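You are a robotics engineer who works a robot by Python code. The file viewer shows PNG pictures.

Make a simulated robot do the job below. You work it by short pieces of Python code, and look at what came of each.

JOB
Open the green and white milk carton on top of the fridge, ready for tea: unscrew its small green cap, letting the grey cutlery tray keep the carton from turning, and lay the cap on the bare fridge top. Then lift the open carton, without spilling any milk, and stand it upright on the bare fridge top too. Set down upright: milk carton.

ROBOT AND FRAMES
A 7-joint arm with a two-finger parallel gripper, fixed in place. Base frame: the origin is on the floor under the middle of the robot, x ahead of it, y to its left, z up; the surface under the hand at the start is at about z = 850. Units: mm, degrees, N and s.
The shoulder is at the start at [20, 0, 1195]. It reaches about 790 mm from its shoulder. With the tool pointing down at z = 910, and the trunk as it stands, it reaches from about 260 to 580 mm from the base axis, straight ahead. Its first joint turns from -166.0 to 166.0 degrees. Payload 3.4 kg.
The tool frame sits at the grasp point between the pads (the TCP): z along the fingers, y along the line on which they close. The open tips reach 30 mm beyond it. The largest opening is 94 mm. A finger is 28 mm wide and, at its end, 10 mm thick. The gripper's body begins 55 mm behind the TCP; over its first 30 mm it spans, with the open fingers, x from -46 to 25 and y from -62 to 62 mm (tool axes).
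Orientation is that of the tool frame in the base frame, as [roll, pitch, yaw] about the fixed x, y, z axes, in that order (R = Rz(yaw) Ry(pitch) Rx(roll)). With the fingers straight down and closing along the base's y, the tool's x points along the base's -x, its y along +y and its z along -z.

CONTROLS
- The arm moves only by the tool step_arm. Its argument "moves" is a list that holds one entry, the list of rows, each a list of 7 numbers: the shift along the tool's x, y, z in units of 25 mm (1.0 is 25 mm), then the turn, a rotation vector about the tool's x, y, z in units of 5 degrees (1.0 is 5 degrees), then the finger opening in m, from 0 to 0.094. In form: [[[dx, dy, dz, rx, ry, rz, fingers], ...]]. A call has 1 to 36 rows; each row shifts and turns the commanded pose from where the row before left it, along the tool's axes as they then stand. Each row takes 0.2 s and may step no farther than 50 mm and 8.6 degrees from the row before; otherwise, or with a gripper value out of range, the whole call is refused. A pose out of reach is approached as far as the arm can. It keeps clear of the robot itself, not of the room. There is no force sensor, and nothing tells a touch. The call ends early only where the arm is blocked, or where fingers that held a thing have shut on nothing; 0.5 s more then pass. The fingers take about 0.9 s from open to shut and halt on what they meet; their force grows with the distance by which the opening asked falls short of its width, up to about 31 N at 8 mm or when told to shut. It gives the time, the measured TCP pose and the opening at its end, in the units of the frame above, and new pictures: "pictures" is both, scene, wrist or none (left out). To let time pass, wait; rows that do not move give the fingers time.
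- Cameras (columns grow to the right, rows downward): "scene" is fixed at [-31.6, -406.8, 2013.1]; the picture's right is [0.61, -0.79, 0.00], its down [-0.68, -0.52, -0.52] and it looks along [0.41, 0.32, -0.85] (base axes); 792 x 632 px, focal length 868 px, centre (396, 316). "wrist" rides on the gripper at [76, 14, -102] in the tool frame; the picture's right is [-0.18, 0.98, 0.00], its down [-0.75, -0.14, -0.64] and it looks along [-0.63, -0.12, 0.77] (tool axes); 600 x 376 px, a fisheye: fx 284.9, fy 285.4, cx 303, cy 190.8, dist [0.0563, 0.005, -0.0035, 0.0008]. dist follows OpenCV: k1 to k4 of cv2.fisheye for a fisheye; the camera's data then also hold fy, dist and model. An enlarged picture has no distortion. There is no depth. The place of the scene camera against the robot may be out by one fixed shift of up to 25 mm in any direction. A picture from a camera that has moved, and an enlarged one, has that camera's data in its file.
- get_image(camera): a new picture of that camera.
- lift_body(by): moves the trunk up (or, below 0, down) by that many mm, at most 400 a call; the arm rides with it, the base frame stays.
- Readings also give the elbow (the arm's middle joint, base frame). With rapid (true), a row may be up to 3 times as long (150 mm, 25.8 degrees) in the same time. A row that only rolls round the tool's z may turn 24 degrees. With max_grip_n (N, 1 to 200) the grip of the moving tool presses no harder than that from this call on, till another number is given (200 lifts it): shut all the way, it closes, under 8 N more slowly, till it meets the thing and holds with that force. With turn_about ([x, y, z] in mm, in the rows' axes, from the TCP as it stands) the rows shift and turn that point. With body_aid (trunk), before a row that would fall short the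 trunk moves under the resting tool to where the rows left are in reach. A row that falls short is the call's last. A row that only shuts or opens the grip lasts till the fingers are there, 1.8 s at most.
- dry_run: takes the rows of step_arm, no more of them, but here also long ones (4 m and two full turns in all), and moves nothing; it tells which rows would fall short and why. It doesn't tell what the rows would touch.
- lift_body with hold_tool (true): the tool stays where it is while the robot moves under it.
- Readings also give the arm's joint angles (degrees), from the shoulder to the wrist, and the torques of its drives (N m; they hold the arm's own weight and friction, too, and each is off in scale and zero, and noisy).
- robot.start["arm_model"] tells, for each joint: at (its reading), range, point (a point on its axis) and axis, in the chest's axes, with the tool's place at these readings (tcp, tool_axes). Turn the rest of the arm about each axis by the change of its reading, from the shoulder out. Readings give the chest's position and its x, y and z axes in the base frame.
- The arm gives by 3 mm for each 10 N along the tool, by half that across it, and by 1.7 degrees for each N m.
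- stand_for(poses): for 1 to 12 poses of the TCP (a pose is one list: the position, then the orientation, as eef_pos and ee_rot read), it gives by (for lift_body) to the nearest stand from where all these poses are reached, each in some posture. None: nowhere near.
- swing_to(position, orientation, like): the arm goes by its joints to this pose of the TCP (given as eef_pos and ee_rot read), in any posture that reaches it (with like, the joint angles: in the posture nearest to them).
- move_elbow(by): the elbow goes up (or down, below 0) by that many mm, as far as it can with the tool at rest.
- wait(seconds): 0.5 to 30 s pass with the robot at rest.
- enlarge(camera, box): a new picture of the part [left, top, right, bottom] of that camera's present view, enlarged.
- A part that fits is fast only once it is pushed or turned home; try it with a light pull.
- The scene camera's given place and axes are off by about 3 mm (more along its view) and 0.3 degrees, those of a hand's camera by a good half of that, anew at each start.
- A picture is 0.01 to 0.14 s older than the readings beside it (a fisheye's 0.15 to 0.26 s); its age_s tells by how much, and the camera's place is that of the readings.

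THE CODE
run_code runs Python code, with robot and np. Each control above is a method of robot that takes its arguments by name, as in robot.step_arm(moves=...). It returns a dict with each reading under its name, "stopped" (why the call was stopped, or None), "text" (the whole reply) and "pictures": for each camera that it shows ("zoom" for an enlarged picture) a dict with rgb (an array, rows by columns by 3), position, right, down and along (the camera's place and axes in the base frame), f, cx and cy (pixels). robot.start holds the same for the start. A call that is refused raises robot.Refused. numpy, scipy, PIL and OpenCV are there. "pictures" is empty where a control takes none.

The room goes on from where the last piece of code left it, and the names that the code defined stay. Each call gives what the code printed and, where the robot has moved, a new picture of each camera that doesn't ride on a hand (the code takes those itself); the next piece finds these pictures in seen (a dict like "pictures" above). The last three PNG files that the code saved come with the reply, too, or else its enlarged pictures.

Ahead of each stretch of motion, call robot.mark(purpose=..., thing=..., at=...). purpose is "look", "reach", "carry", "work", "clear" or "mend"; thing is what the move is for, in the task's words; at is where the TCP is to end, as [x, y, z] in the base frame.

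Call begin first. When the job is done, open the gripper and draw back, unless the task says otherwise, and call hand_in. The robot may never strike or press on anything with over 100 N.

Request:
begin()

```text
The code runs in /workdir/runs/start0.
time_s: 0.0
eef_pos: [402.0, -20.3, 1190.2]
ee_rot: [-180.0, -0.1, 180.0]
gripper_width: 94.0
joint angles: [-6.0, 19.7, -14.5, 98.9, -10.2, 61.5, 1.3]
joint torques: [0.27, -10.78, -0.41, -5.7, 0.07, 0.13, 0.15]
elbow: [160.4, 4.4, 1486.7]
trunk travel left (down, up): [-314.0, 71.0]
chest position: [1.6, 0.4, 1193.1]
chest axes: [[1.0, 0.0, -0.0013], [0.0, 1.0, -0.0007], [0.0013, 0.0007, 1.0]]
at 0 s; pictures: scene
```

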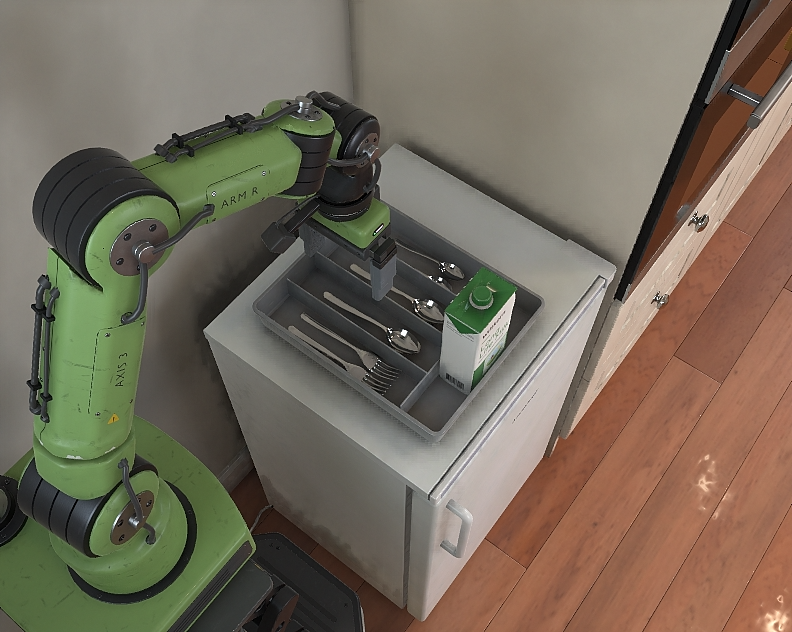

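```python
import json
print({k:(v if k!='pictures' else list(v)) for k,v in robot.start.items()})
from PIL import Image
def save(p,name):
    Image.fromarray(p['rgb']).save(name)
sc=robot.start['pictures']['scene']
print({k:v for k,v in sc.items() if k!='rgb'})
z1=robot.enlarge(camera='scene',box=[400,250,560,410])
print({k:v for k,v in z1['pictures']['zoom'].items() if k!='rgb'}, z1['pictures']['zoom']['rgb'].shape)
save(z1['pictures']['zoom'],'z1.png')
z2=robot.enlarge(camera='scene',box=[190,120,630,520])
save(z2['pictures']['zoom'],'z2.png')
w=robot.get_image(camera='wrist')
save(w['pictures']['wrist'],'w0.png')
print({k:v for k,v in w['pictures']['wrist'].items() if k!='rgb'})
```

```text
{'stopped': None, 'text': 'time_s: 0.0\neef_pos: [402.0, -20.3, 1190.2]\nee_rot: [-180.0, -0.1, 180.0]\ngripper_width: 94.0\njoint angles: [-6.0, 19.7, -14.5, 98.9, -10.2, 61.5, 1.3]\njoint torques: [0.27, -10.78, -0.41, -5.7, 0.07, 0.13, 0.15]\nelbow: [160.4, 4.4, 1486.7]\ntrunk travel left (down, up): [-314.0, 71.0]\nchest position: [1.6, 0.4, 1193.1]\nchest axes: [[1.0, 0.0, -0.0013], [0.0, 1.0, -0.0007], [0.0013, 0.0007, 1.0]]', 'time_s': 0.0, 'eef_pos': [402.0, -20.3, 1190.2], 'ee_rot': [-180.0, -0.1, 180.0], 'gripper_width': 94.0, 'joint angles': [-6.0, 19.7, -14.5, 98.9, -10.2, 61.5, 1.3], 'joint torques': [0.27, -10.78, -0.41, -5.7, 0.07, 0.13, 0.15], 'elbow': [160.4, 4.4, 1486.7], 'trunk travel left (down, up)': [-314.0, 71.0], 'chest position': [1.6, 0.4, 1193.1], 'chest axes': [[1.0, 0.0, -0.0013], [0.0, 1.0, -0.0007], [0.0013, 0.0007, 1.0]], 'pictures': ['scene', 'wrist'], 'arm_model': {'at': [-5.97, 19.71, -14.46, 98.92, -10.18, 61.55, 1.3], 'range': [[-164.0, 164.0], [-84.0, 118.0], [-147.0, 147.0], [2.0, 147.0], [-84.0, 84.0], [-115.0, 115.0], [-172.0, 172.0]], 'point':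 [[18.6, -0.7, -153.5], [18.4, -0.8, 0.8], [50.7, 2.5, 91.7], [158.1, 5.0, 292.8], [335.7, -23.7, 236.5], [398.8, -22.2, 202.4], [398.9, -22.2, 132.4]], 'axis': [[0.0013, 0.0007, -1.0], [-0.104, 0.9946, 0.0005], [0.3342, 0.0344, 0.9419], [0.1331, 0.9876, -0.0833], [-0.4749, -0.0103, -0.88], [-0.0228, 0.9997, 0.0006], [0.0016, 0.0007, -1.0]], 'slides': [False, False, False, False, False, False, False], 'tcp': [399.2, -22.1, -2.6], 'tool_axes': [[-1.0, -0.0001, -0.0016], [-0.0001, 1.0, 0.0007], [0.0016, 0.0007, -1.0]]}}
{'position': array([ -31.6, -406.8, 2013.1]), 'right': array([ 0.6104, -0.7921,  0.    ]), 'down': array([-0.6758, -0.5208, -0.5215]), 'along': array([ 0.4131,  0.3183, -0.8532]), 'f': 868.2, 'cx': 396.0, 'cy': 316.0, 'age_s': 0.018}
{'position': array([ -31.6, -406.8, 2013.1]), 'right': array([ 0.6104, -0.7921,  0.    ]), 'down': array([-0.6758, -0.5208, -0.5215]), 'along': array([ 0.4131,  0.3183, -0.8532]), 'f': 3429.4, 'cx': 64.2, 'cy': 260.7, 'age_s': 0.018} (632, 792, 3)
{'position': array([ 327.5,   -7.1, 1292.4]), 'right': array([ 0.1834,  0.983 , -0.0015]), 'down': array([ 0.7547, -0.1399,  0.641 ]), 'along': array([ 0.6299, -0.1187, -0.7676]), 'f': 284.9, 'cx': 303.0, 'cy': 190.8, 'fy': 285.4, 'dist': array([ 0.0563,  0.005 , -0.0035,  0.0008]), 'model': 'fisheye', 'age_s': 0.189}
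at 0 s; pictures: z1.png, z2.png, w0.png
```

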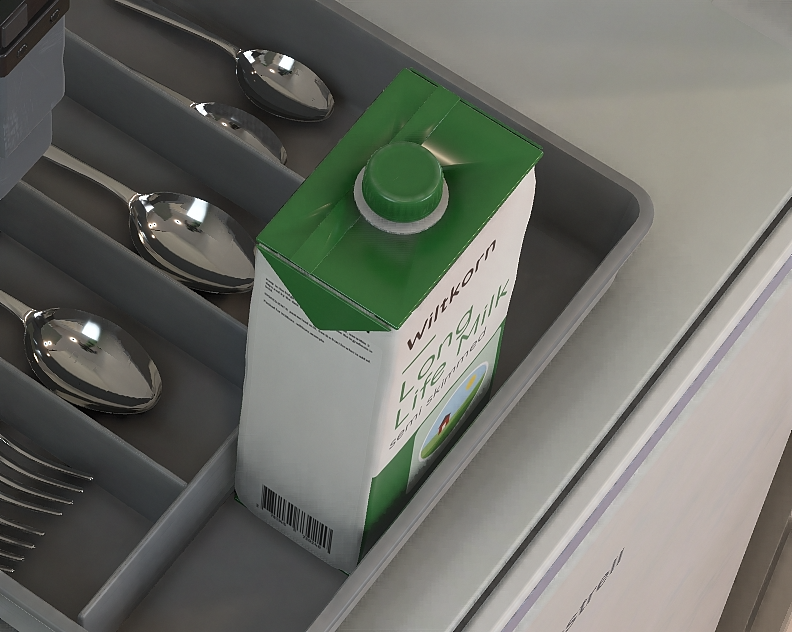

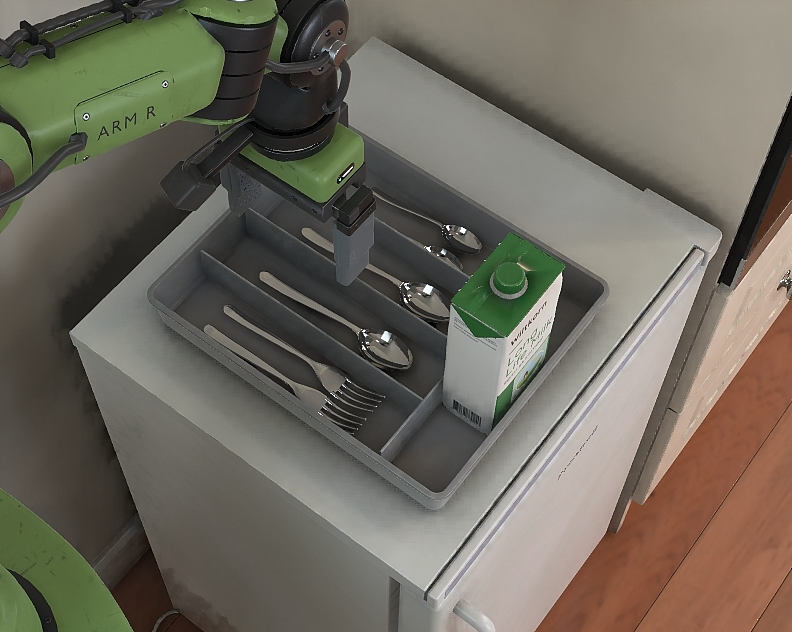

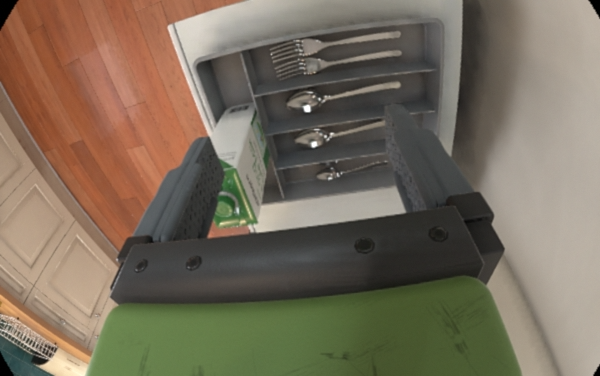

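```python
import cv2
from scipy.spatial.transform import Rotation as Rot
def ray(p,u,v):
    if p.get('model')=='fisheye':
        K=np.array([[p['f'],0,p['cx']],[0,p['fy'],p['cy']],[0,0,1]])
        xy=cv2.fisheye.undistortPoints(np.array([[[u,v]]],float),K,np.array(p['dist']))[0,0]
    else:
        xy=[(u-p['cx'])/p['f'],(v-p['cy'])/p.get('fy',p['f'])]
    d=xy[0]*np.array(p['right'])+xy[1]*np.array(p['down'])+np.array(p['along'])
    return np.array(p['position'],float),d/np.linalg.norm(d)
def onz(p,u,v,z):
    o,d=ray(p,u,v); return o+d*(z-o[2])/d[2]
def proj(p,X):
    X=np.array(X,float)-p['position']
    c=np.array([X@p['right'],X@p['down'],X@p['along']])
    if p.get('model')=='fisheye':
        K=np.array([[p['f'],0,p['cx']],[0,p['fy'],p['cy']],[0,0,1]])
        return cv2.fisheye.projectPoints(c.reshape(1,1,3),np.zeros(3),np.zeros(3),K,np.array(p['dist']))[0][0,0]
    return np.array([p['cx']+p['f']*c[0]/c[2],p['cy']+p.get('fy',p['f'])*c[1]/c[2]])
def tri(obs):
    A=np.zeros((3,3));b=np.zeros(3);rs=[]
    for p,u,v in obs:
        o,d=ray(p,u,v);M=np.eye(3)-np.outer(d,d);A+=M;b+=M@o;rs.append((o,M))
    X=np.linalg.solve(A,b)
    return X,[round(float(np.linalg.norm(M@(X-o))),1) for o,M in rs]
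np.set_printoptions(precision=2,suppress=True,linewidth=150)
Z1=z1['pictures']['zoom'];Z2=z2['pictures']['zoom'];W0=w['pictures']['wrist']
wz=robot.enlarge(camera='wrist',box=[170,90,330,250])['pictures']['zoom']
save(wz,'wz.png');print({k:v for k,v in wz.items() if k!='rgb'})
wz2=robot.enlarge(camera='wrist',box=[160,0,480,240])['pictures']['zoom']
save(wz2,'wz2.png')
for z in (1030,1040,1050,1060):
    P=[onz(Z1,u,v,z) for u,v in [(257,241),(406,68),(543,151),(396,329)]]
    print(z,P,[round(np.linalg.norm(P[i]-P[i-1]),1) for i in range(4)])
for z in (850,855):
    print(onz(Z1,235,497,z),onz(Z1,350,573,z))
for uv in [(70,333),(371,37),(718,232),(430,592),(645,190)]:
    print(uv,onz(Z2,*uv,850))
```

```text
{'position': array([ 327.5,   -7.1, 1292.4]), 'right': array([ 0.18,  0.98, -0.  ]), 'down': array([ 0.75, -0.14,  0.64]), 'along': array([ 0.63, -0.12, -0.77]), 'f': 976.7, 'cx': 503.8, 'cy': 381.2, 'age_s': 0.189}
1030 [array([ 490.24,  -86.78, 1030.  ]), array([ 579.23,  -86.28, 1030.  ]), array([ 579.45, -143.11, 1030.  ]), array([ 490.58, -143.5 , 1030.  ])] [np.float64(56.7), np.float64(89.0), np.float64(56.8), np.float64(88.9)]
1040 [array([ 484.93,  -90.03, 1040.  ]), array([ 573.02,  -89.54, 1040.  ]), array([ 573.23, -145.8 , 1040.  ]), array([ 485.27, -146.18, 1040.  ])] [np.float64(56.1), np.float64(88.1), np.float64(56.3), np.float64(88.0)]
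1050 [array([ 479.63,  -93.29, 1050.  ]), array([ 566.8,  -92.8, 1050. ]), array([ 567.02, -148.48, 1050.  ]), array([ 479.96, -148.86, 1050.  ])] [np.float64(55.6), np.float64(87.2), np.float64(55.7), np.float64(87.1)]
1060 [array([ 474.32,  -96.55, 1060.  ]), array([ 560.59,  -96.06, 1060.  ]), array([ 560.8 , -151.16, 1060.  ]), array([ 474.64, -151.54, 1060.  ])] [np.float64(55.0), np.float64(86.3), np.float64(55.1), np.float64(86.2)]
[487.64 -88.97 850.  ] [ 488.07 -142.25  850.  ]
[485.41 -90.34 855.  ] [ 485.84 -143.39  855.  ]
(70, 333) [327.83 247.48 850.  ]
(371, 37) [815.9  250.38 850.  ]
(718, 232) [ 822.01 -196.24  850.  ]
(430, 592) [ 330.45 -190.37  850.  ]
(645, 190) [ 821.9  -108.42  850.  ]
at 0 s; pictures: wz.png, wz2.png
```

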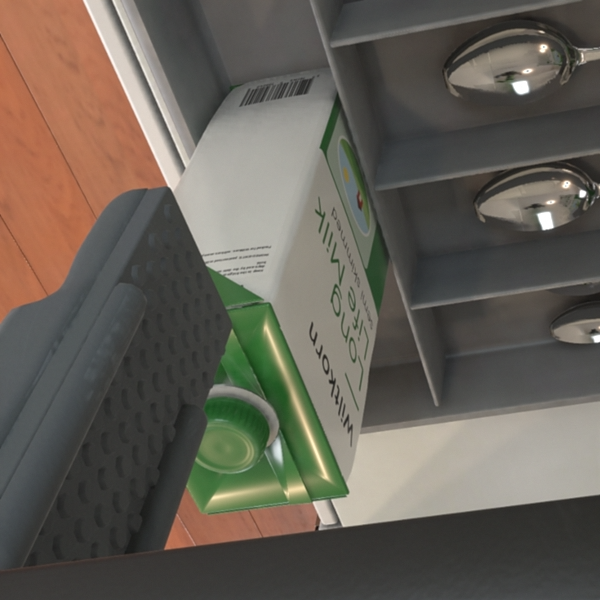

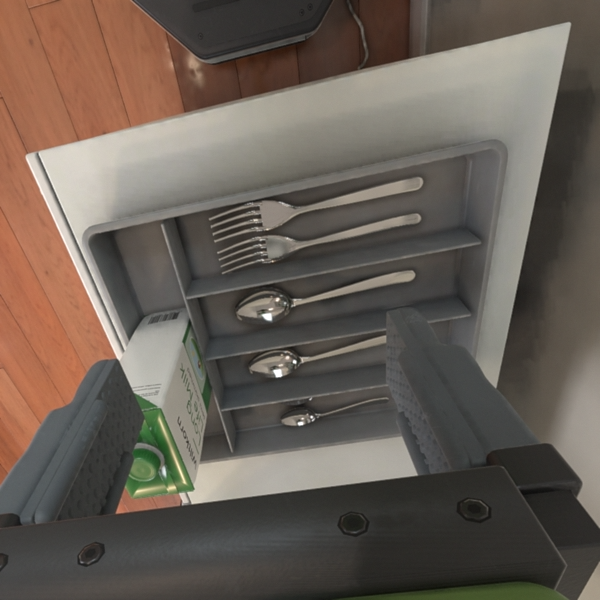

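```python
z3=robot.enlarge(camera='scene',box=[290,200,420,310])['pictures']['zoom']
im=z3['rgb'].copy()
tcp=np.array([402.0,-20.3,1190.2])
for dy in (-47,-57,47,57):
  for dx in (-14,14):
    u,v=proj(z3,tcp+[dx,dy,-30]);cv2.circle(im,(int(u),int(v)),3,(255,0,0),-1)
Image.fromarray(im).save('z3.png')
pairs=[(Z2,(70,333),wz2,(570,22)),(Z1,(257,241),wz,(269,303)),(Z1,(406,68),wz,(348,494)),(Z1,(543,151),wz,(203,514)),(Z1,(402,168),wz,(224,443)),(Z2,(422,588),wz2,(38,152)),(Z1,(263,484),wz,(308,94)),(Z1,(333,530),wz,(239,107))]
for a,ua,b,ub in pairs: print(tri([(a,*ua),(b,*ub)]))
print(onz(wz2,570,22,850),onz(wz2,38,152,850))
```

```text
(array([328.94, 240.39, 844.91]), [8.7, 8.7])
(array([ 468.97, -100.02, 1071.09]), [0.5, 0.5])
(array([ 551.92, -100.55, 1069.51]), [2.5, 2.5])
(array([ 554.84, -153.7 , 1066.23]), [1.9, 1.9])
(array([ 511.14, -125.56, 1082.23]), [2.2, 2.2])
(array([ 325.31, -190.41,  879.45]), [5.6, 5.6])
(array([ 469.07, -113.26,  921.  ]), [2.5, 2.5])
(array([ 470.44, -143.17,  918.25]), [2.4, 2.4])
[329.68 227.86 850.  ] [ 330.52 -206.53  850.  ]
at 0 s; pictures: z3.png
```

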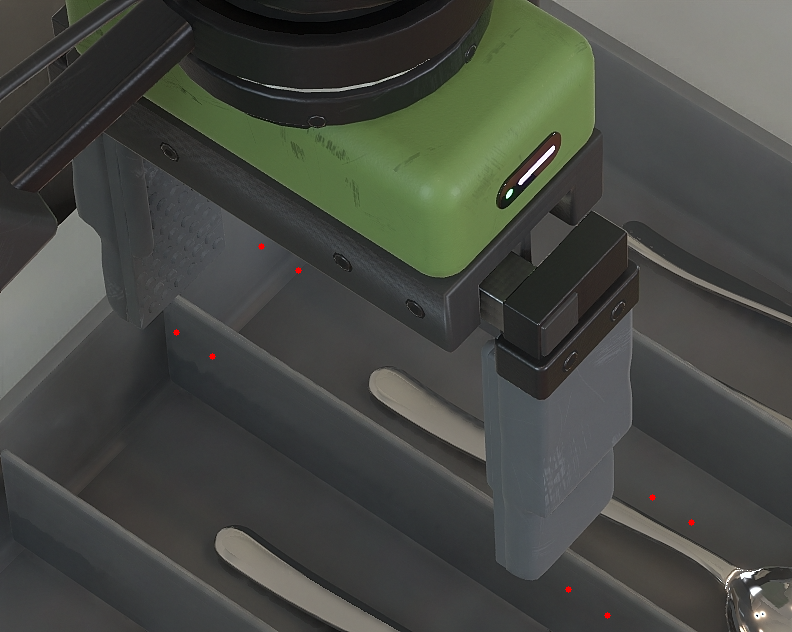

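```python
from scipy.optimize import least_squares
def sh(p,s):
    q=dict(p);q['position']=np.array(p['position'])+s;return q
tips=[((-14,-57),(531,581)),((14,-57),(614,493)),((-14,47),(143,329)),((-14,57),(107,303)),((-14,-47),(495,557))]
def res(s):
    r=[]
    for (dx,dy),uv in tips:
        r+=list((proj(sh(z3,s),tcp+[dx,dy,-30])-uv)/5/1.0)
    for a,ua,b,ub in pairs:
        o1,d1=ray(sh(a,s),*ua);o2,d2=ray(b,*ub);n=np.cross(d1,d2);n/=np.linalg.norm(n)
        r.append((o1-o2)@n/2)
    for i in (0,5):
        a,ua,b,ub=pairs[i];r.append((tri([(sh(a,s),*ua),(b,*ub)])[0][2]-850)/4)
    return r
f=least_squares(res,np.zeros(3));S=f.x;print(S,f.fun)
for a,ua,b,ub in pairs: print(tri([(sh(a,S),*ua),(b,*ub)]))
print('fridge')
for uv in [(70,333),(371,37),(718,232),(430,592),(645,190)]:
    print(uv,onz(sh(Z2,S),*uv,850))
print('tray')
for z in (890,900):
  for uv in [(148,292),(440,503),(608,285),(365,135)]:
    print(uv,onz(sh(Z2,S),*uv,z))
print(tri([(sh(Z2,S),149,292),(wz2,503,144)]),tri([(sh(Z2,S),440,501),(wz2,87,229)]))
```

```text
[ -0.53 -20.46   7.27] [-0.21 -0.14 -0.03 -0.66 -0.09 -0.56 -0.09 -0.08 -0.68 -0.37  1.44  0.21 -0.7  -0.52 -1.41  0.89  0.21  0.17 -0.07  1.59]
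(array([329.56, 229.63, 849.71]), [1.4, 1.4])
(array([ 484.92, -110.26, 1046.74]), [0.2, 0.2])
(array([ 571.93, -110.28, 1046.93]), [0.7, 0.7])
(array([ 572.53, -166.33, 1046.63]), [0.5, 0.5])
(array([ 527.94, -137.19, 1061.5 ]), [1.4, 1.4])
(array([ 329.69, -203.21,  856.37]), [0.9, 0.9])
(array([ 484.08, -123.06,  888.67]), [0.2, 0.2])
(array([ 484.46, -154.65,  888.29]), [0.2, 0.2])
fridge
(70, 333) [329.55 231.1  850.  ]
(371, 37) [820.67 234.03 850.  ]
(718, 232) [ 826.81 -215.39  850.  ]
(430, 592) [ 332.19 -209.48  850.  ]
(645, 190) [ 826.71 -127.02  850.  ]
tray
(148, 292) [396.94 180.95 890.  ]
(440, 503) [ 391.49 -175.07  890.  ]
(608, 285) [ 677.1  -169.38  890.  ]
(365, 135) [679.33 132.71 890.  ]
(148, 292) [393.14 175.57 900.  ]
(440, 503) [ 387.74 -177.3   900.  ]
(608, 285) [ 670.83 -171.67  900.  ]
(365, 135) [673.03 127.75 900.  ]
(array([387.67, 163.78, 916.98]), [1.8, 1.8]) (array([ 390.48, -174.33,  893.25]), [1.3, 1.3])
at 0 s; pictures: none, as the robot has not moved
```

```python
R0=np.array([[-1,0,0],[0,1,0],[0,0,-1.]])
def RR(roll=0,tilt=0,yaw=0):
    # roll about tool z (positive: clockwise from above), tilt: fingers lean forward, yaw about base z
    return Rot.from_euler('z',yaw,degrees=True).as_matrix()@Rot.from_euler('y',-tilt,degrees=True).as_matrix()@R0@Rot.from_euler('z',roll,degrees=True).as_matrix()
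def eul(R): return list(Rot.from_matrix(R).as_euler('xyz',degrees=True))
def mat(e): return Rot.from_euler('xyz',e,degrees=True).as_matrix()
def rows_for(p,R,way):
    rows=[];p=np.array(p,float)
    for q,Q,g in way:
        q=np.array(q,float)
        rows.append([float(x) for x in list(R.T@(q-p)/25)+list(Rot.from_matrix(R.T@Q).as_rotvec(degrees=True)/5)+[g/1000]])
        p,R=q,Q
    return rows
cur_p=np.array([402.0,-20.3,1190.2]);cur_R=mat([-180,-0.1,180])
print(RR(0,60)[:,2])
for t in (45,50,55,60,70,80):
  for pl in ([735,-100],[745,-60],[745,0]):
    r=robot.stand_for(poses=[[528,-138,1022]+eul(RR(0,t)),[528,-138,1090]+eul(RR(0,t)),pl+[1090]+eul(RR(0,t)),pl+[1020]+eul(RR(0,t))])
    print(t,pl,r['text'])
way=[([470,-80,1160],RR(85),60),([528,-138,1120],RR(170),60),([528,-138,1080],RR(170),60)]+[([528,-138,1080],RR(a),60) for a in (90,0,-90,-140,-150,-160,-170)]
print(robot.dry_run(moves=[rows_for(cur_p,cur_R,way)])['text'])
zc=robot.enlarge(camera='scene',box=[440,255,530,345])['pictures']['zoom'];save(zc,'zc.png')
zb=robot.enlarge(camera='scene',box=[370,130,650,370])['pictures']['zoom'];save(zb,'zb.png')
```

```text
[ 0.87  0.   -0.5 ]
45 [735, -100] by: None
45 [745, -60] by: None
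45 [745, 0] by: None
50 [735, -100] by: None
50 [745, -60] by: None
50 [745, 0] by: None
55 [735, -100] by: None
55 [745, -60] by: None
55 [745, 0] by: None
60 [735, -100] by: 0.0
60 [745, -60] by: None
60 [745, 0] by: 0.0
70 [735, -100] by: 0.0
70 [745, -60] by: 0.0
70 [745, 0] by: 0.0
80 [735, -100] by: -100.0
80 [745, -60] by: -100.0
80 [745, 0] by: -100.0
every row is in reach
at 0 s; pictures: scene, zc.png, zb.png
```

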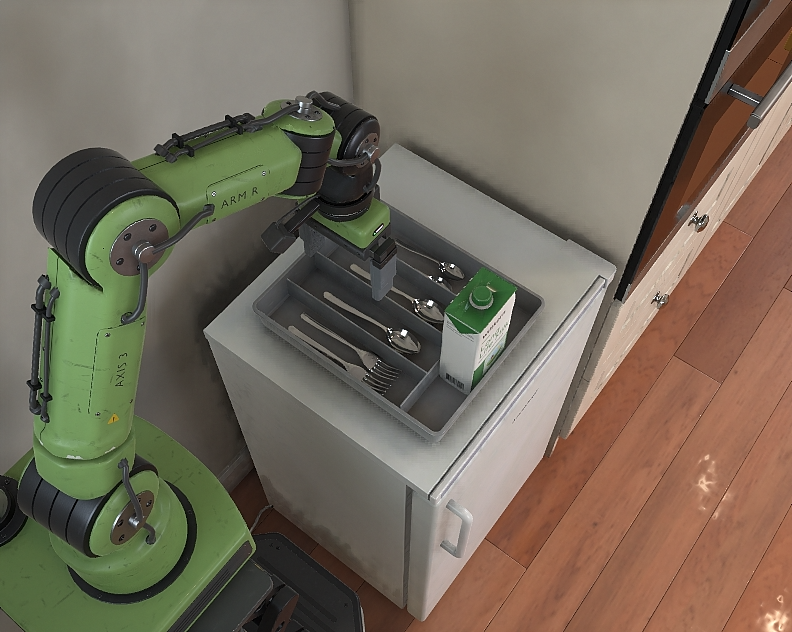

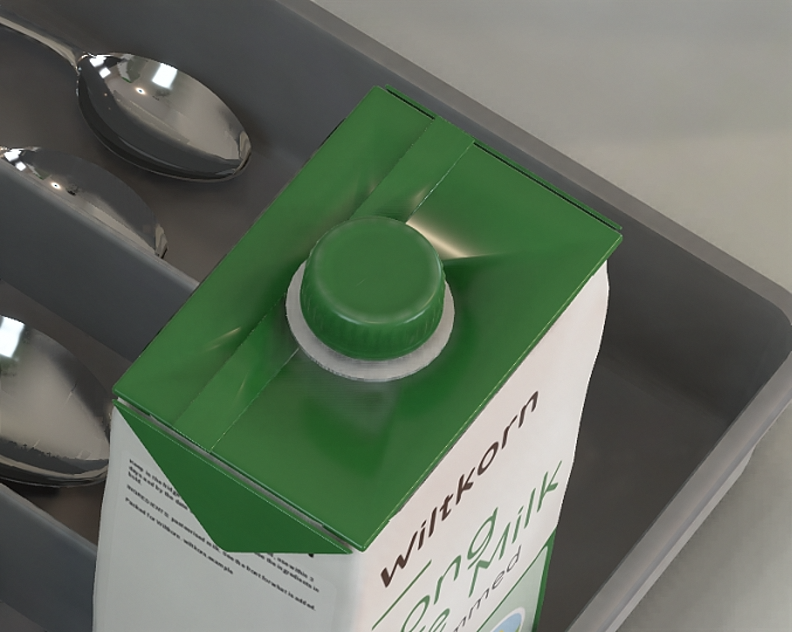

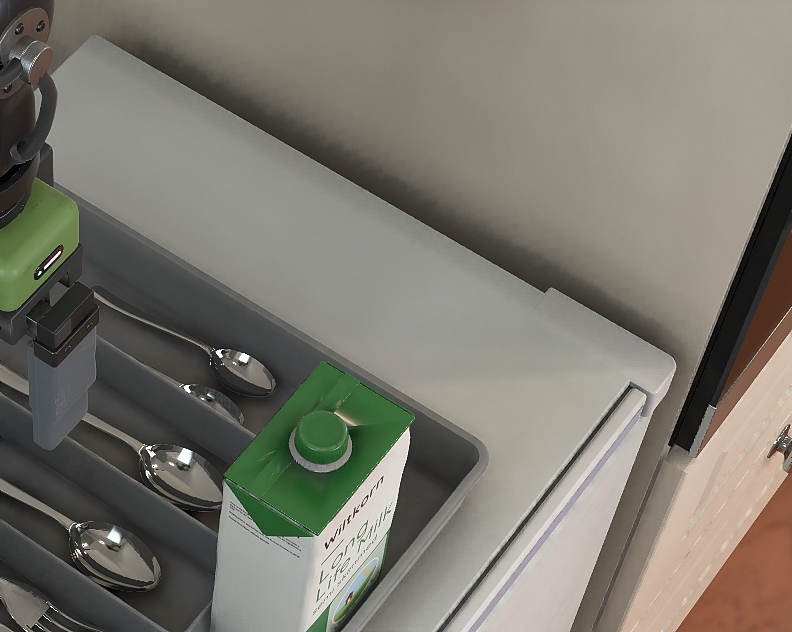

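```python
AM=robot.start['arm_model']
def fk(q,chest=(1.6,0.4,1193.1)):
    T=np.eye(4);pts=[]
    for i in range(7):
        a=np.array(AM['axis'][i]);a/=np.linalg.norm(a);p=np.array(AM['point'][i])
        pts.append(T[:3,:3]@p+T[:3,3]+chest)
        R=Rot.from_rotvec(a*np.radians(q[i]-AM['at'][i])).as_matrix()
        M=np.eye(4);M[:3,:3]=R;M[:3,3]=p-R@p;T=T@M
    return T[:3,:3]@AM['tcp']+T[:3,3]+chest,T[:3,:3]@np.array(AM['tool_axes']).T,pts
lo,hi=np.array(AM['range']).T
def ik(p,R,q0,chest=(1.6,0.4,1193.1)):
    def r(q):
        P,Q,_=fk(q,chest);return np.r_[P-p,Rot.from_matrix(Q.T@R).as_rotvec(degrees=True)*3,(q-q0)*0.01]
    f=least_squares(r,np.clip(q0,lo+.1,hi-.1),bounds=(lo,hi));return f.x,np.abs(f.fun[:6]).max()
q0=np.array(AM['at'])
print(ik(np.array([528,-138,1080]),RR(0),q0))
print(ik(np.array([358,-120,881]),RR(0),q0))
for t in (60,65,70,75):
  print(t,ik(np.array([528,-138,1020]),RR(0,t),q0),ik(np.array([738,-90,1020]),RR(0,t),q0))
for a in (170,175,180,185,190):
    way=[([470,-80,1160],RR(85),60),([528,-138,1120],RR(a),60),([528,-138,1080],RR(a),60)]
    print(a,robot.dry_run(moves=[rows_for(cur_p,cur_R,way)])['text'])
ZC=sh(zc,S)
P=[onz(ZC,u,v,1046.8) for u,v in [(113,390),(378,86),(622,235),(362,548)]];print(P,np.mean(P,0))
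im=zc['rgb'].copy()
def circ(im,p,c,r,col=(255,0,0)):
    for a in np.linspace(0,2*np.pi,60):
        u,v=proj(p,np.array(c)+[r*np.cos(a),r*np.sin(a),0]);cv2.circle(im,(int(round(u)),int(round(v))),1,col,-1)
c=np.mean(P,0)
circ(im,ZC,c+[0,0,1],15.5);circ(im,ZC,c+[0,0,3],13,(255,255,0));circ(im,ZC,c+[0,0,14.5],12.5,(0,255,255))
Image.fromarray(im).save('zc.png')
```

```text
(array([ 13.71,  53.53,  -7.32,  60.64, -14.11,  65.46,  -5.2 ]), np.float64(0.003379516599705413))
(array([  9.56,  59.08, -16.25, 114.58, -13.93,   7.22, -16.3 ]), np.float64(0.003519903038211021))
60 (array([ 21.97,  53.91, -10.89, 116.22, -40.67, -42.14, -36.8 ]), np.float64(0.009317213975165087)) (array([  8.37,  75.14,  -6.82,  50.56, -12.09,  -6.05,  -0.63]), np.float64(0.0026556587758865143))
65 (array([ 25.27,  57.37,  -9.05, 116.9 , -49.02, -47.8 , -46.57]), np.float64(0.011538388014946614)) (array([  8.27,  75.41,  -7.14,  54.01, -12.42, -14.73,  -1.17]), np.float64(0.0036408877550973663))
70 (array([ 29.46,  61.87,  -6.07, 116.79, -59.32, -51.81, -59.46]), np.float64(0.01432243178449866)) (array([  8.29,  76.35,  -7.26,  56.09, -12.77, -22.7 ,  -1.75]), np.float64(0.0043668934672396595))
75 (array([ 34.65,  67.48,  -1.08, 115.87, -69.95, -53.49, -74.82]), np.float64(0.01610083661658322)) (array([  8.37,  77.86,  -7.32,  56.95, -13.16, -30.03,  -2.28]), np.float64(0.0049249823770083166))
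170 every row is in reach
175 every row is in reach
180 every row is in reach
185 every row is in reach
190 every row is in reach
[array([ 485.17, -109.79, 1046.8 ]), array([ 572.67, -109.77, 1046.8 ]), array([ 572.66, -166.31, 1046.8 ]), array([ 485.44, -166.46, 1046.8 ])] [ 528.99 -138.08 1046.8 ]
at 0 s; pictures: scene, zc.png
```

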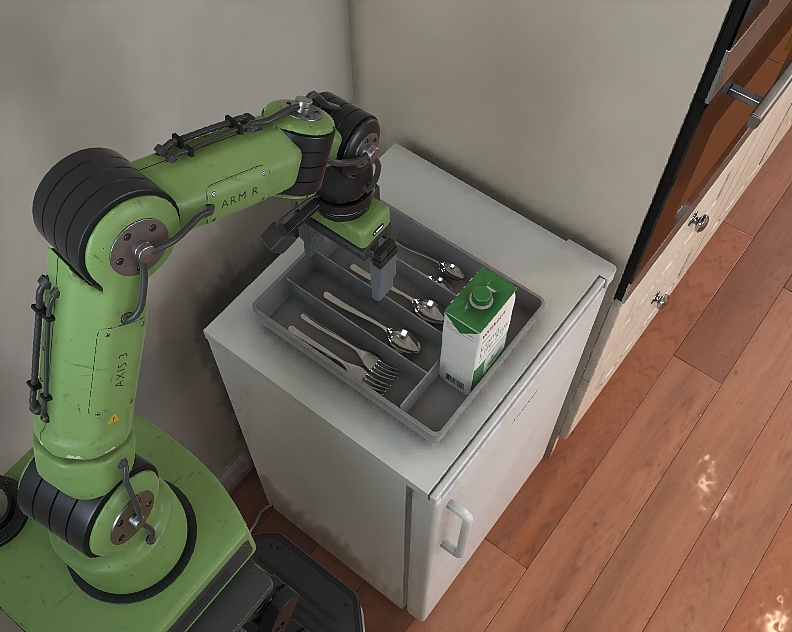

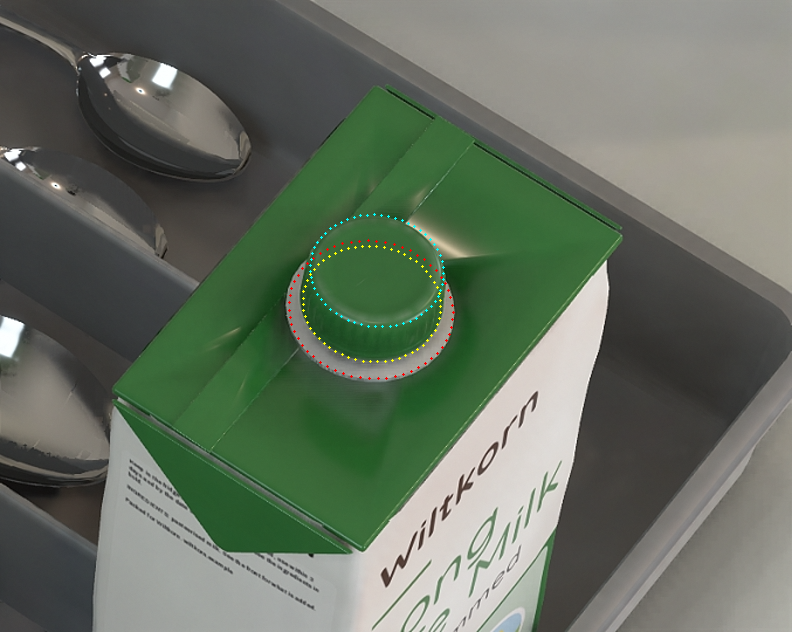

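```python
def show(r):
    print({k:r[k] for k in ('stopped','time_s','eef_pos','ee_rot','gripper_width','joint angles','joint torques','elbow','chest position') if k in r})
def trap(n,a=0.2):
    t=(np.arange(n)+.5)/n;v=np.minimum(1,np.minimum(t,1-t)/a);return np.cumsum(v)/v.sum()
def bez(P,s):
    P=[np.array(p,float) for p in P]
    while len(P)>1: P=[P[i]*(1-s)+P[i+1]*s for i in range(len(P)-1)]
    return P[0]
def chk(rows):
    a=np.array(rows);return len(a),(np.linalg.norm(a[:,:3],axis=1)*25).max(),(np.linalg.norm(a[:,3:6],axis=1)*5).max()
def go(way,**k):
    global cur_p,cur_R,last
    rows=rows_for(cur_p,cur_R,way);print(chk(rows))
    last=robot.step_arm(moves=[rows],**k)
    cur_p,cur_R=np.array(way[-1][0],float),way[-1][1]
    show(last);print('cmd',cur_p,np.array(eul(cur_R)))
    return last
robot.mark(purpose='reach',thing='small green cap',at=[529,-138,1080])
way=[(bez([cur_p,[520,-130,1175],[529,-138,1108]],s),RR(165*s),94-44*s) for s in trap(23,0.14)]
r=go(way,pictures='wrist')
W1=r['pictures']['wrist'];save(W1,'w1.png')
wz3=robot.enlarge(camera='wrist',box=[200,40,400,240])['pictures']['zoom']
im=wz3['rgb'].copy()
circ(im,wz3,c+[0,0,1],15.5);circ(im,wz3,c+[0,0,14.5],12.5,(0,255,255))
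for p_ in P:
    u,v=proj(wz3,p_);cv2.circle(im,(int(u),int(v)),3,(255,0,0),-1)
Image.fromarray(im).save('wz3.png')
z4=robot.enlarge(camera='scene',box=[420,210,570,350])['pictures']['zoom'];save(z4,'z4.png')
```

```text
(23, np.float64(14.97378495687628), np.float64(8.33542516473174))
{'stopped': None, 'time_s': 5.7, 'eef_pos': [528.6, -139.0, 1109.9], 'ee_rot': [-179.9, -0.3, 15.0], 'gripper_width': 50.9, 'joint angles': [16.9, 53.8, 16.0, 53.3, 38.8, 69.3, 120.5], 'joint torques': [0.55, -17.08, 0.75, -4.44, 0.07, 0.02, 0.05], 'elbow': [291.3, -69.7, 1359.7], 'chest position': [1.8, 0.6, 1194.5]}
cmd [ 529. -138. 1108.] [180.   0.  15.]
at 6 s; pictures: scene, w1.png, wz3.png, z4.png
```

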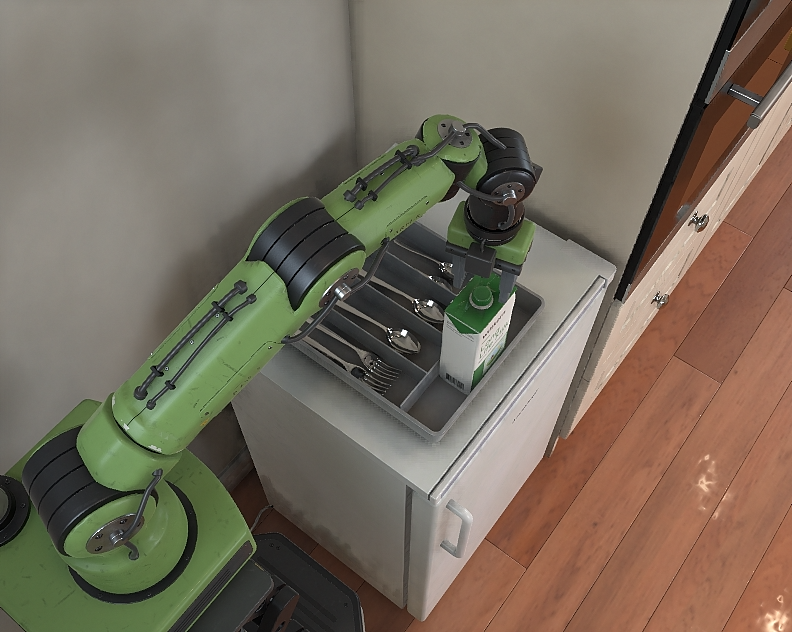

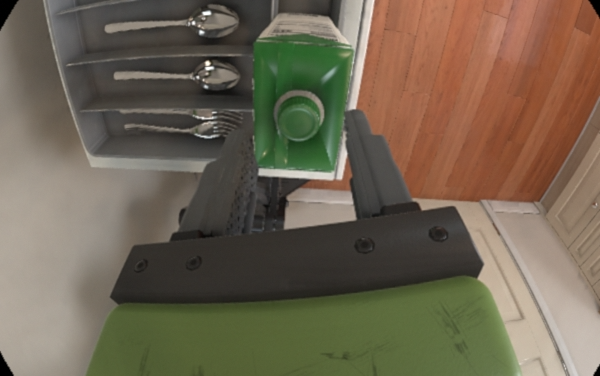

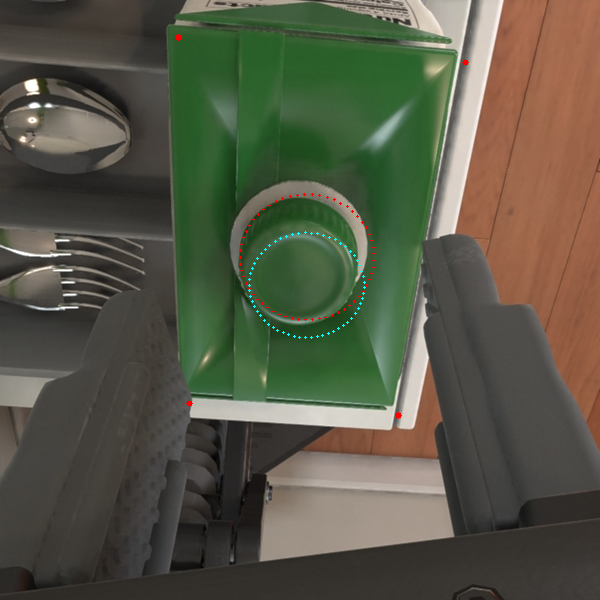

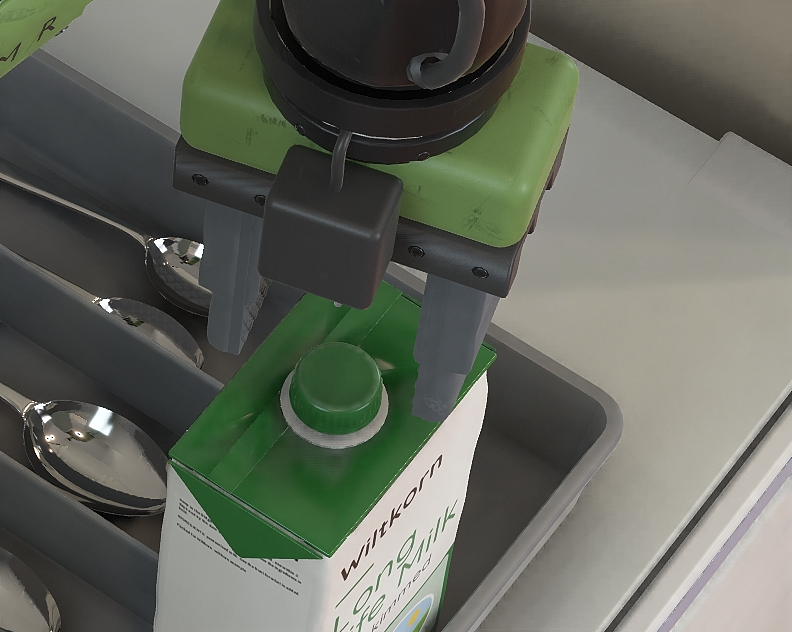

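```python
obs={'mp':[(zc,113,390),(wz,269,303),(wz3,181,394)],'pp':[(zc,378,86),(wz,348,494),(wz3,167,25)],'pm':[(zc,622,235),(wz,203,514),(wz3,457,50)],'mm':[(zc,362,548),(wz3,393,406)]}
def corners(x):
    cx,cy,z,L,Wd,a=x;R=Rot.from_euler('z',a,degrees=True).as_matrix()
    return {k:np.array([cx,cy,z])+R@[sx*L/2,sy*Wd/2,0] for k,sx,sy in (('mp',-1,1),('pp',1,1),('pm',1,-1),('mm',-1,-1))}
def res2(x):
    s=x[6:9];C=corners(x[:6]);r=[]
    for k,o in obs.items():
        for p,u,v in o:
            wgt=0.4 if p is wz else 1.5
            q=sh(p,s) if p is zc else p
            oo,d=ray(q,u,v);r+=list(wgt*np.cross(d,C[k]-oo))
    for (dx,dy),uv in tips:
        r+=list((proj(sh(z3,s),tcp+[dx,dy,-30])-uv)/5*0.4)
    r+=list((s-S)*0.15)
    return r
f=least_squares(res2,np.r_[529,-138,1047,87,56,0,S]);print(f.x,np.abs(f.fun).max())
X1=f.x.copy();S1=X1[6:9]
im=wz3['rgb'].copy();c1=X1[:3]
circ(im,wz3,c1+[0,0,1],15.5);circ(im,wz3,c1+[0,0,14.5],12.5,(0,255,255))
pm,Rm=np.array(r['eef_pos']),mat(r['ee_rot'])
im4=z4['rgb'].copy()
for dy in (-25.4,-35.4,25.4,35.4):
  for dx in (-14,14):
    u,v=proj(wz3,pm+Rm@[dx,dy,30]);cv2.circle(im,(int(u),int(v)),2,(255,255,0),-1)
    u,v=proj(sh(z4,S1),pm+Rm@[dx,dy,30]);cv2.circle(im4,(int(u),int(v)),2,(255,255,0),-1)
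Image.fromarray(im).save('wz3.png');Image.fromarray(im4).save('z4.png')
```

```text
[ 530.56 -136.25 1044.83   87.45   56.94    0.09    0.21  -19.11    6.72] 1.0828744605657163
at 6 s; pictures: wz3.png, z4.png
```

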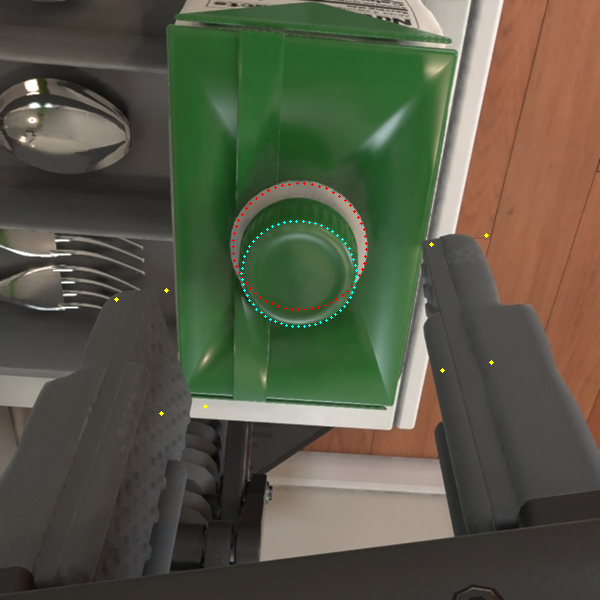

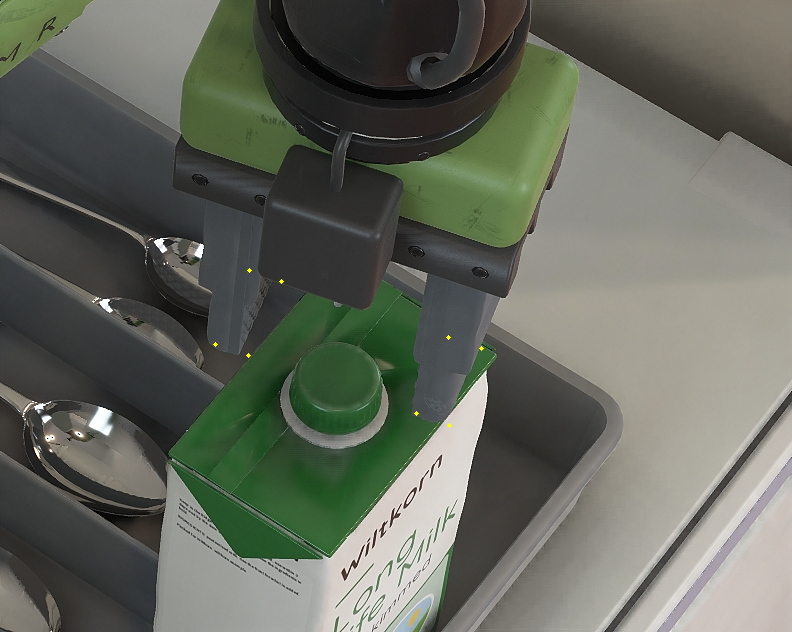

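```python
G=np.array([530.7,-136.0,1077.5])
for a in (-170,-190,-210):
    way=[(G,RR(180),40)]+[(G,RR(b),40) for b in (90,0,-90,a)]
    print(a,robot.dry_run(moves=[rows_for(cur_p,cur_R,way)])['text'])
robot.mark(purpose='reach',thing='small green cap',at=list(G))
way=[(bez([cur_p,G+[0,0,15],G],s),RR(165+15*s),50-10*s) for s in trap(5,0.3)]
r=go(way)
wz4=robot.enlarge(camera='wrist',box=[200,20,400,220])['pictures']['zoom']
z5=robot.enlarge(camera='scene',box=[420,230,560,360])['pictures']['zoom']
pm,Rm=np.array(r['eef_pos']),mat(r['ee_rot'])
im=wz4['rgb'].copy()
circ(im,wz4,c1+[0,0,1],15.5);circ(im,wz4,c1+[0,0,14.5],12.5,(0,255,255))
Image.fromarray(im).save('wz4.png');save(z5,'z5.png')
```

```text
-170 every row is in reach
-190 every row is in reach
-210 every row is in reach
(5, np.float64(8.465170851590159), np.float64(4.09090909090909))
{'stopped': None, 'time_s': 6.9, 'eef_pos': [531.4, -137.0, 1078.4], 'ee_rot': [-180.0, 0.0, -0.2], 'gripper_width': 40.6, 'joint angles': [18.0, 57.5, 21.6, 52.9, 45.7, 64.3, 131.5], 'joint torques': [0.57, -18.21, 0.78, -4.54, 0.08, -0.01, 0.11], 'elbow': [299.1, -75.7, 1342.7], 'chest position': [2.1, 0.6, 1194.4]}
cmd [ 530.7 -136.  1077.5] [180.   0.   0.]
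at 7 s; pictures: scene, wz4.png, z5.png
```

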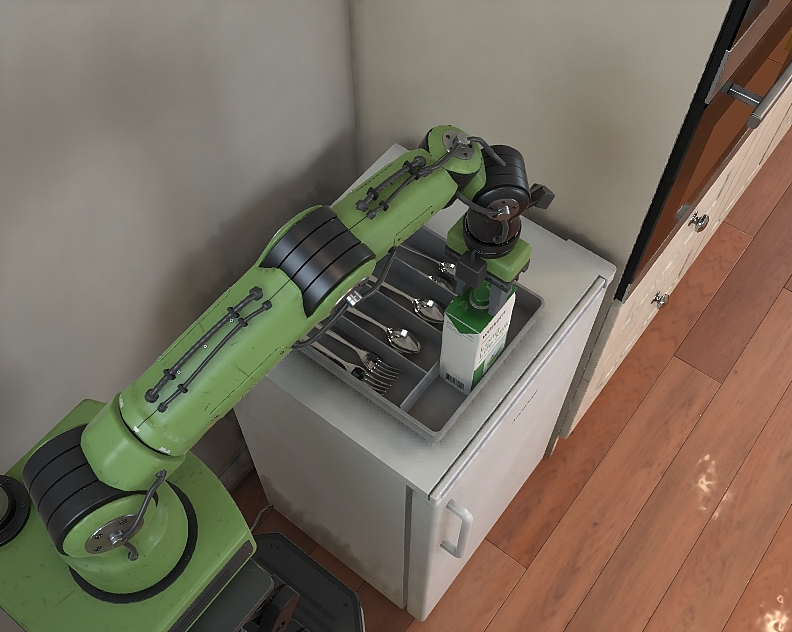

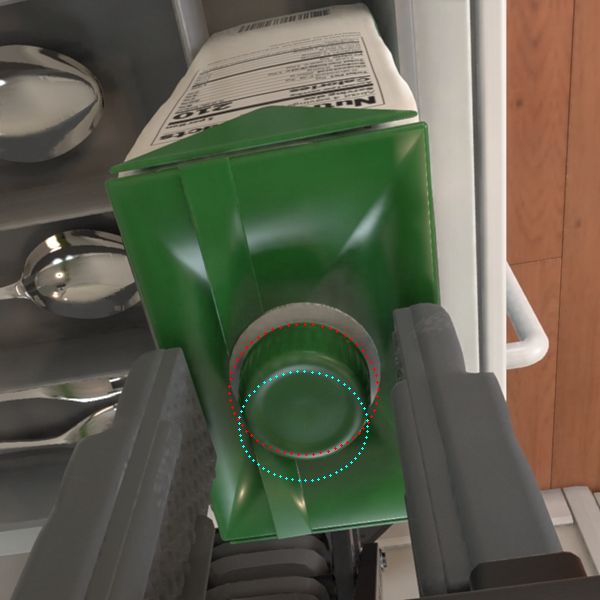

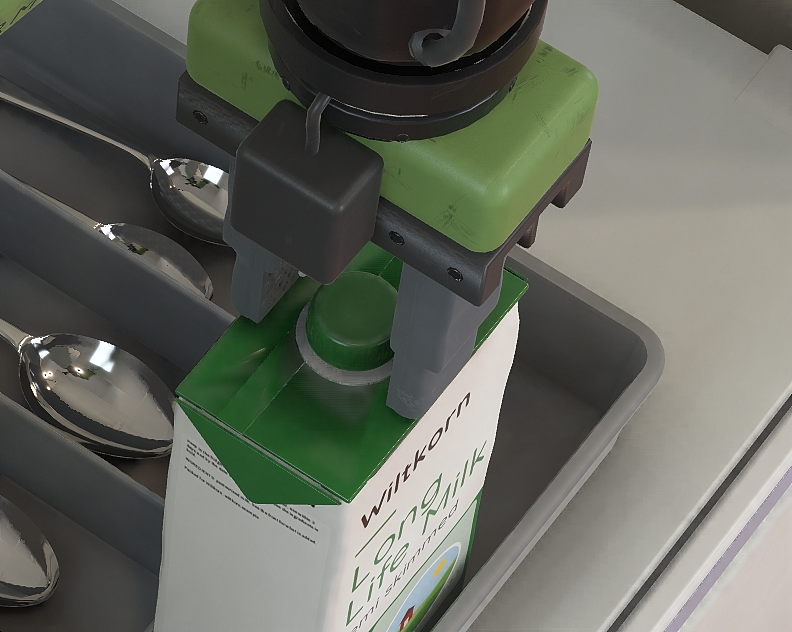

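```python
rr=robot.enlarge(camera='wrist',box=[200,20,400,220]);wz4=rr['pictures']['zoom'];print(rr['text']);print({k:v for k,v in wz4.items() if k!='rgb'})
z5=robot.enlarge(camera='scene',box=[420,230,560,360])['pictures']['zoom']
im=wz4['rgb'].copy();im4=z5['rgb'].copy()
circ(im,wz4,c1+[0,0,1],15.5);circ(im,wz4,c1+[0,0,14.5],12.5,(0,255,255))
for k,p_ in corners(X1[:6]).items():
    u,v=proj(wz4,p_);cv2.circle(im,(int(u),int(v)),3,(255,0,0),-1)
    u,v=proj(sh(z5,S1),p_);cv2.circle(im4,(int(u),int(v)),3,(255,0,0),-1)
for dy in (-20.3,-30.3,20.3,30.3):
  for dx in (-14,14):
    u,v=proj(wz4,pm+Rm@[dx,dy,30]);cv2.circle(im,(int(u),int(v)),2,(255,255,0),-1)
    u,v=proj(sh(z5,S1),pm+Rm@[dx,dy,30]);cv2.circle(im4,(int(u),int(v)),2,(255,255,0),-1)
Image.fromarray(im).save('wz4.png');Image.fromarray(im4).save('z5.png')
```

```text
2.59 times; it has an f, cx and cy of its own
{'position': array([ 608. , -152.1, 1180.6]), 'right': array([-0.19, -0.98,  0.  ]), 'down': array([-0.75,  0.14,  0.64]), 'along': array([-0.63,  0.12, -0.77]), 'f': 739.1, 'cx': 309.6, 'cy': 516.8, 'age_s': 0.208}
at 7 s; pictures: wz4.png, z5.png
```

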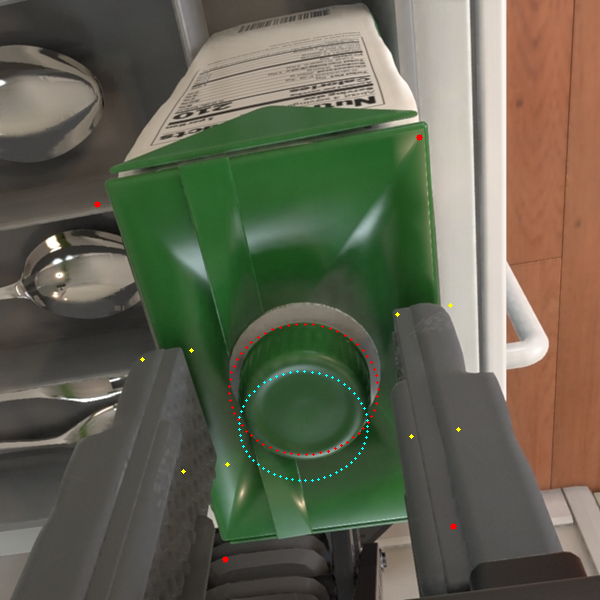

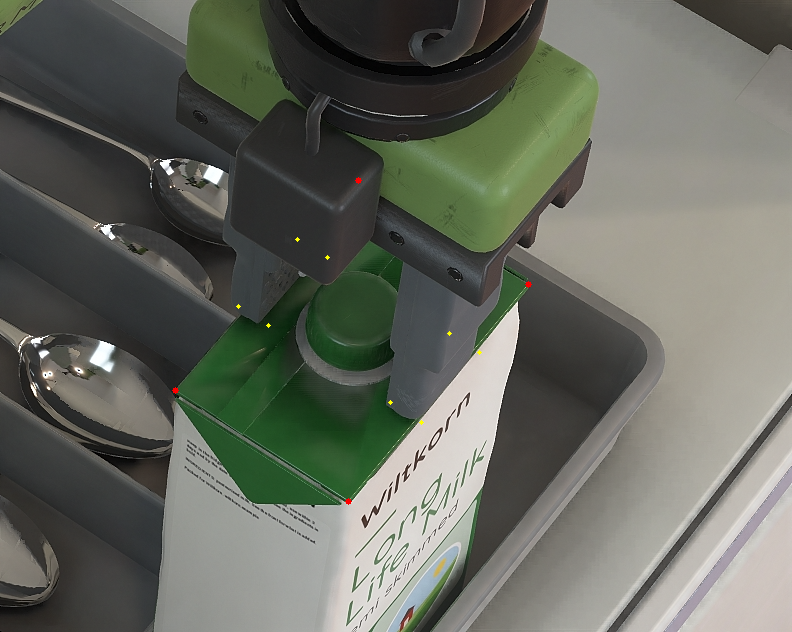

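```python
def fitc(p,ob,capuv=None):
    def r_(x):
        C=corners([x[0],x[1],x[2],X1[3],X1[4],x[3]]);o=[]
        for k,uv in ob.items(): o+=list(proj(p,C[k])-uv)
        if capuv: o+=list(proj(p,x[:3]+[0,0,14.5])-capuv)
        return o
    f=least_squares(r_,[530,-136,1045,0]);return f.x,f.fun
print(fitc(wz4,{'pp':(105,181),'pm':(428,122),'mp':(221,541)},(301,404)))
print(fitc(wz3,{'pp':(167,25),'pm':(457,50),'mp':(181,394),'mm':(393,406)},(299,273)))
print(fk(last['joint angles'],last['chest position'])[0],eul(fk(last['joint angles'],last['chest position'])[1]))
print(fk([16.9, 53.8, 16.0, 53.3, 38.8, 69.3, 120.5],[1.8, 0.6, 1194.5])[0],eul(fk([16.9, 53.8, 16.0, 53.3, 38.8, 69.3, 120.5])[1]))
g=robot.get_image(camera='wrist');print(g['text'],{k:v for k,v in g.items() if k not in('pictures','text')})
```

```text
(array([ 532.64, -136.64, 1040.56,   -1.57]), array([ 0.69, -2.4 , -2.49, -0.09,  0.12, -1.21,  2.02,  3.69]))
(array([ 530.8 , -136.09, 1044.92,    0.15]), array([ 0.86, -0.51, -0.44, -0.96,  1.08, -0.81, -0.41,  0.3 , -1.03,  2.05]))
[ 528.56 -137.36 1080.94] [np.float64(-179.96064478582412), np.float64(-0.17046969769203366), np.float64(-0.23590773058406828)]
[ 526.43 -139.01 1111.71] [np.float64(179.9243733175404), np.float64(-0.46194292841097634), np.float64(15.180575600973382)]
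taken {'stopped': None, 'taken': ''}
at 7 s; pictures: none, as the robot has not moved
```

```python
r=robot.wait(seconds=0.5);show(r)
pm,Rm=np.array(r['eef_pos']),mat(r['ee_rot'])
wz4=robot.enlarge(camera='wrist',box=[200,20,400,220])['pictures']['zoom']
im=wz4['rgb'].copy()
circ(im,wz4,c1+[0,0,1],15.5);circ(im,wz4,c1+[0,0,14.5],12.5,(0,255,255))
for k,p_ in corners(X1[:6]).items():
    u,v=proj(wz4,p_);cv2.circle(im,(int(u),int(v)),3,(255,0,0),-1)
Image.fromarray(im).save('wz4.png')
```

```text
{'stopped': None, 'time_s': 7.4, 'eef_pos': [531.3, -136.8, 1078.8], 'ee_rot': [-180.0, 0.0, 0.0], 'gripper_width': 40.6, 'joint angles': [18.0, 57.5, 21.5, 52.9, 45.6, 64.3, 131.4], 'joint torques': [0.42, -17.2, 1.27, -4.73, -0.02, 0.05, 0.06], 'elbow': [299.4, -75.3, 1342.7], 'chest position': [1.9, 0.6, 1194.5]}
at 7 s; pictures: scene, wz4.png
```

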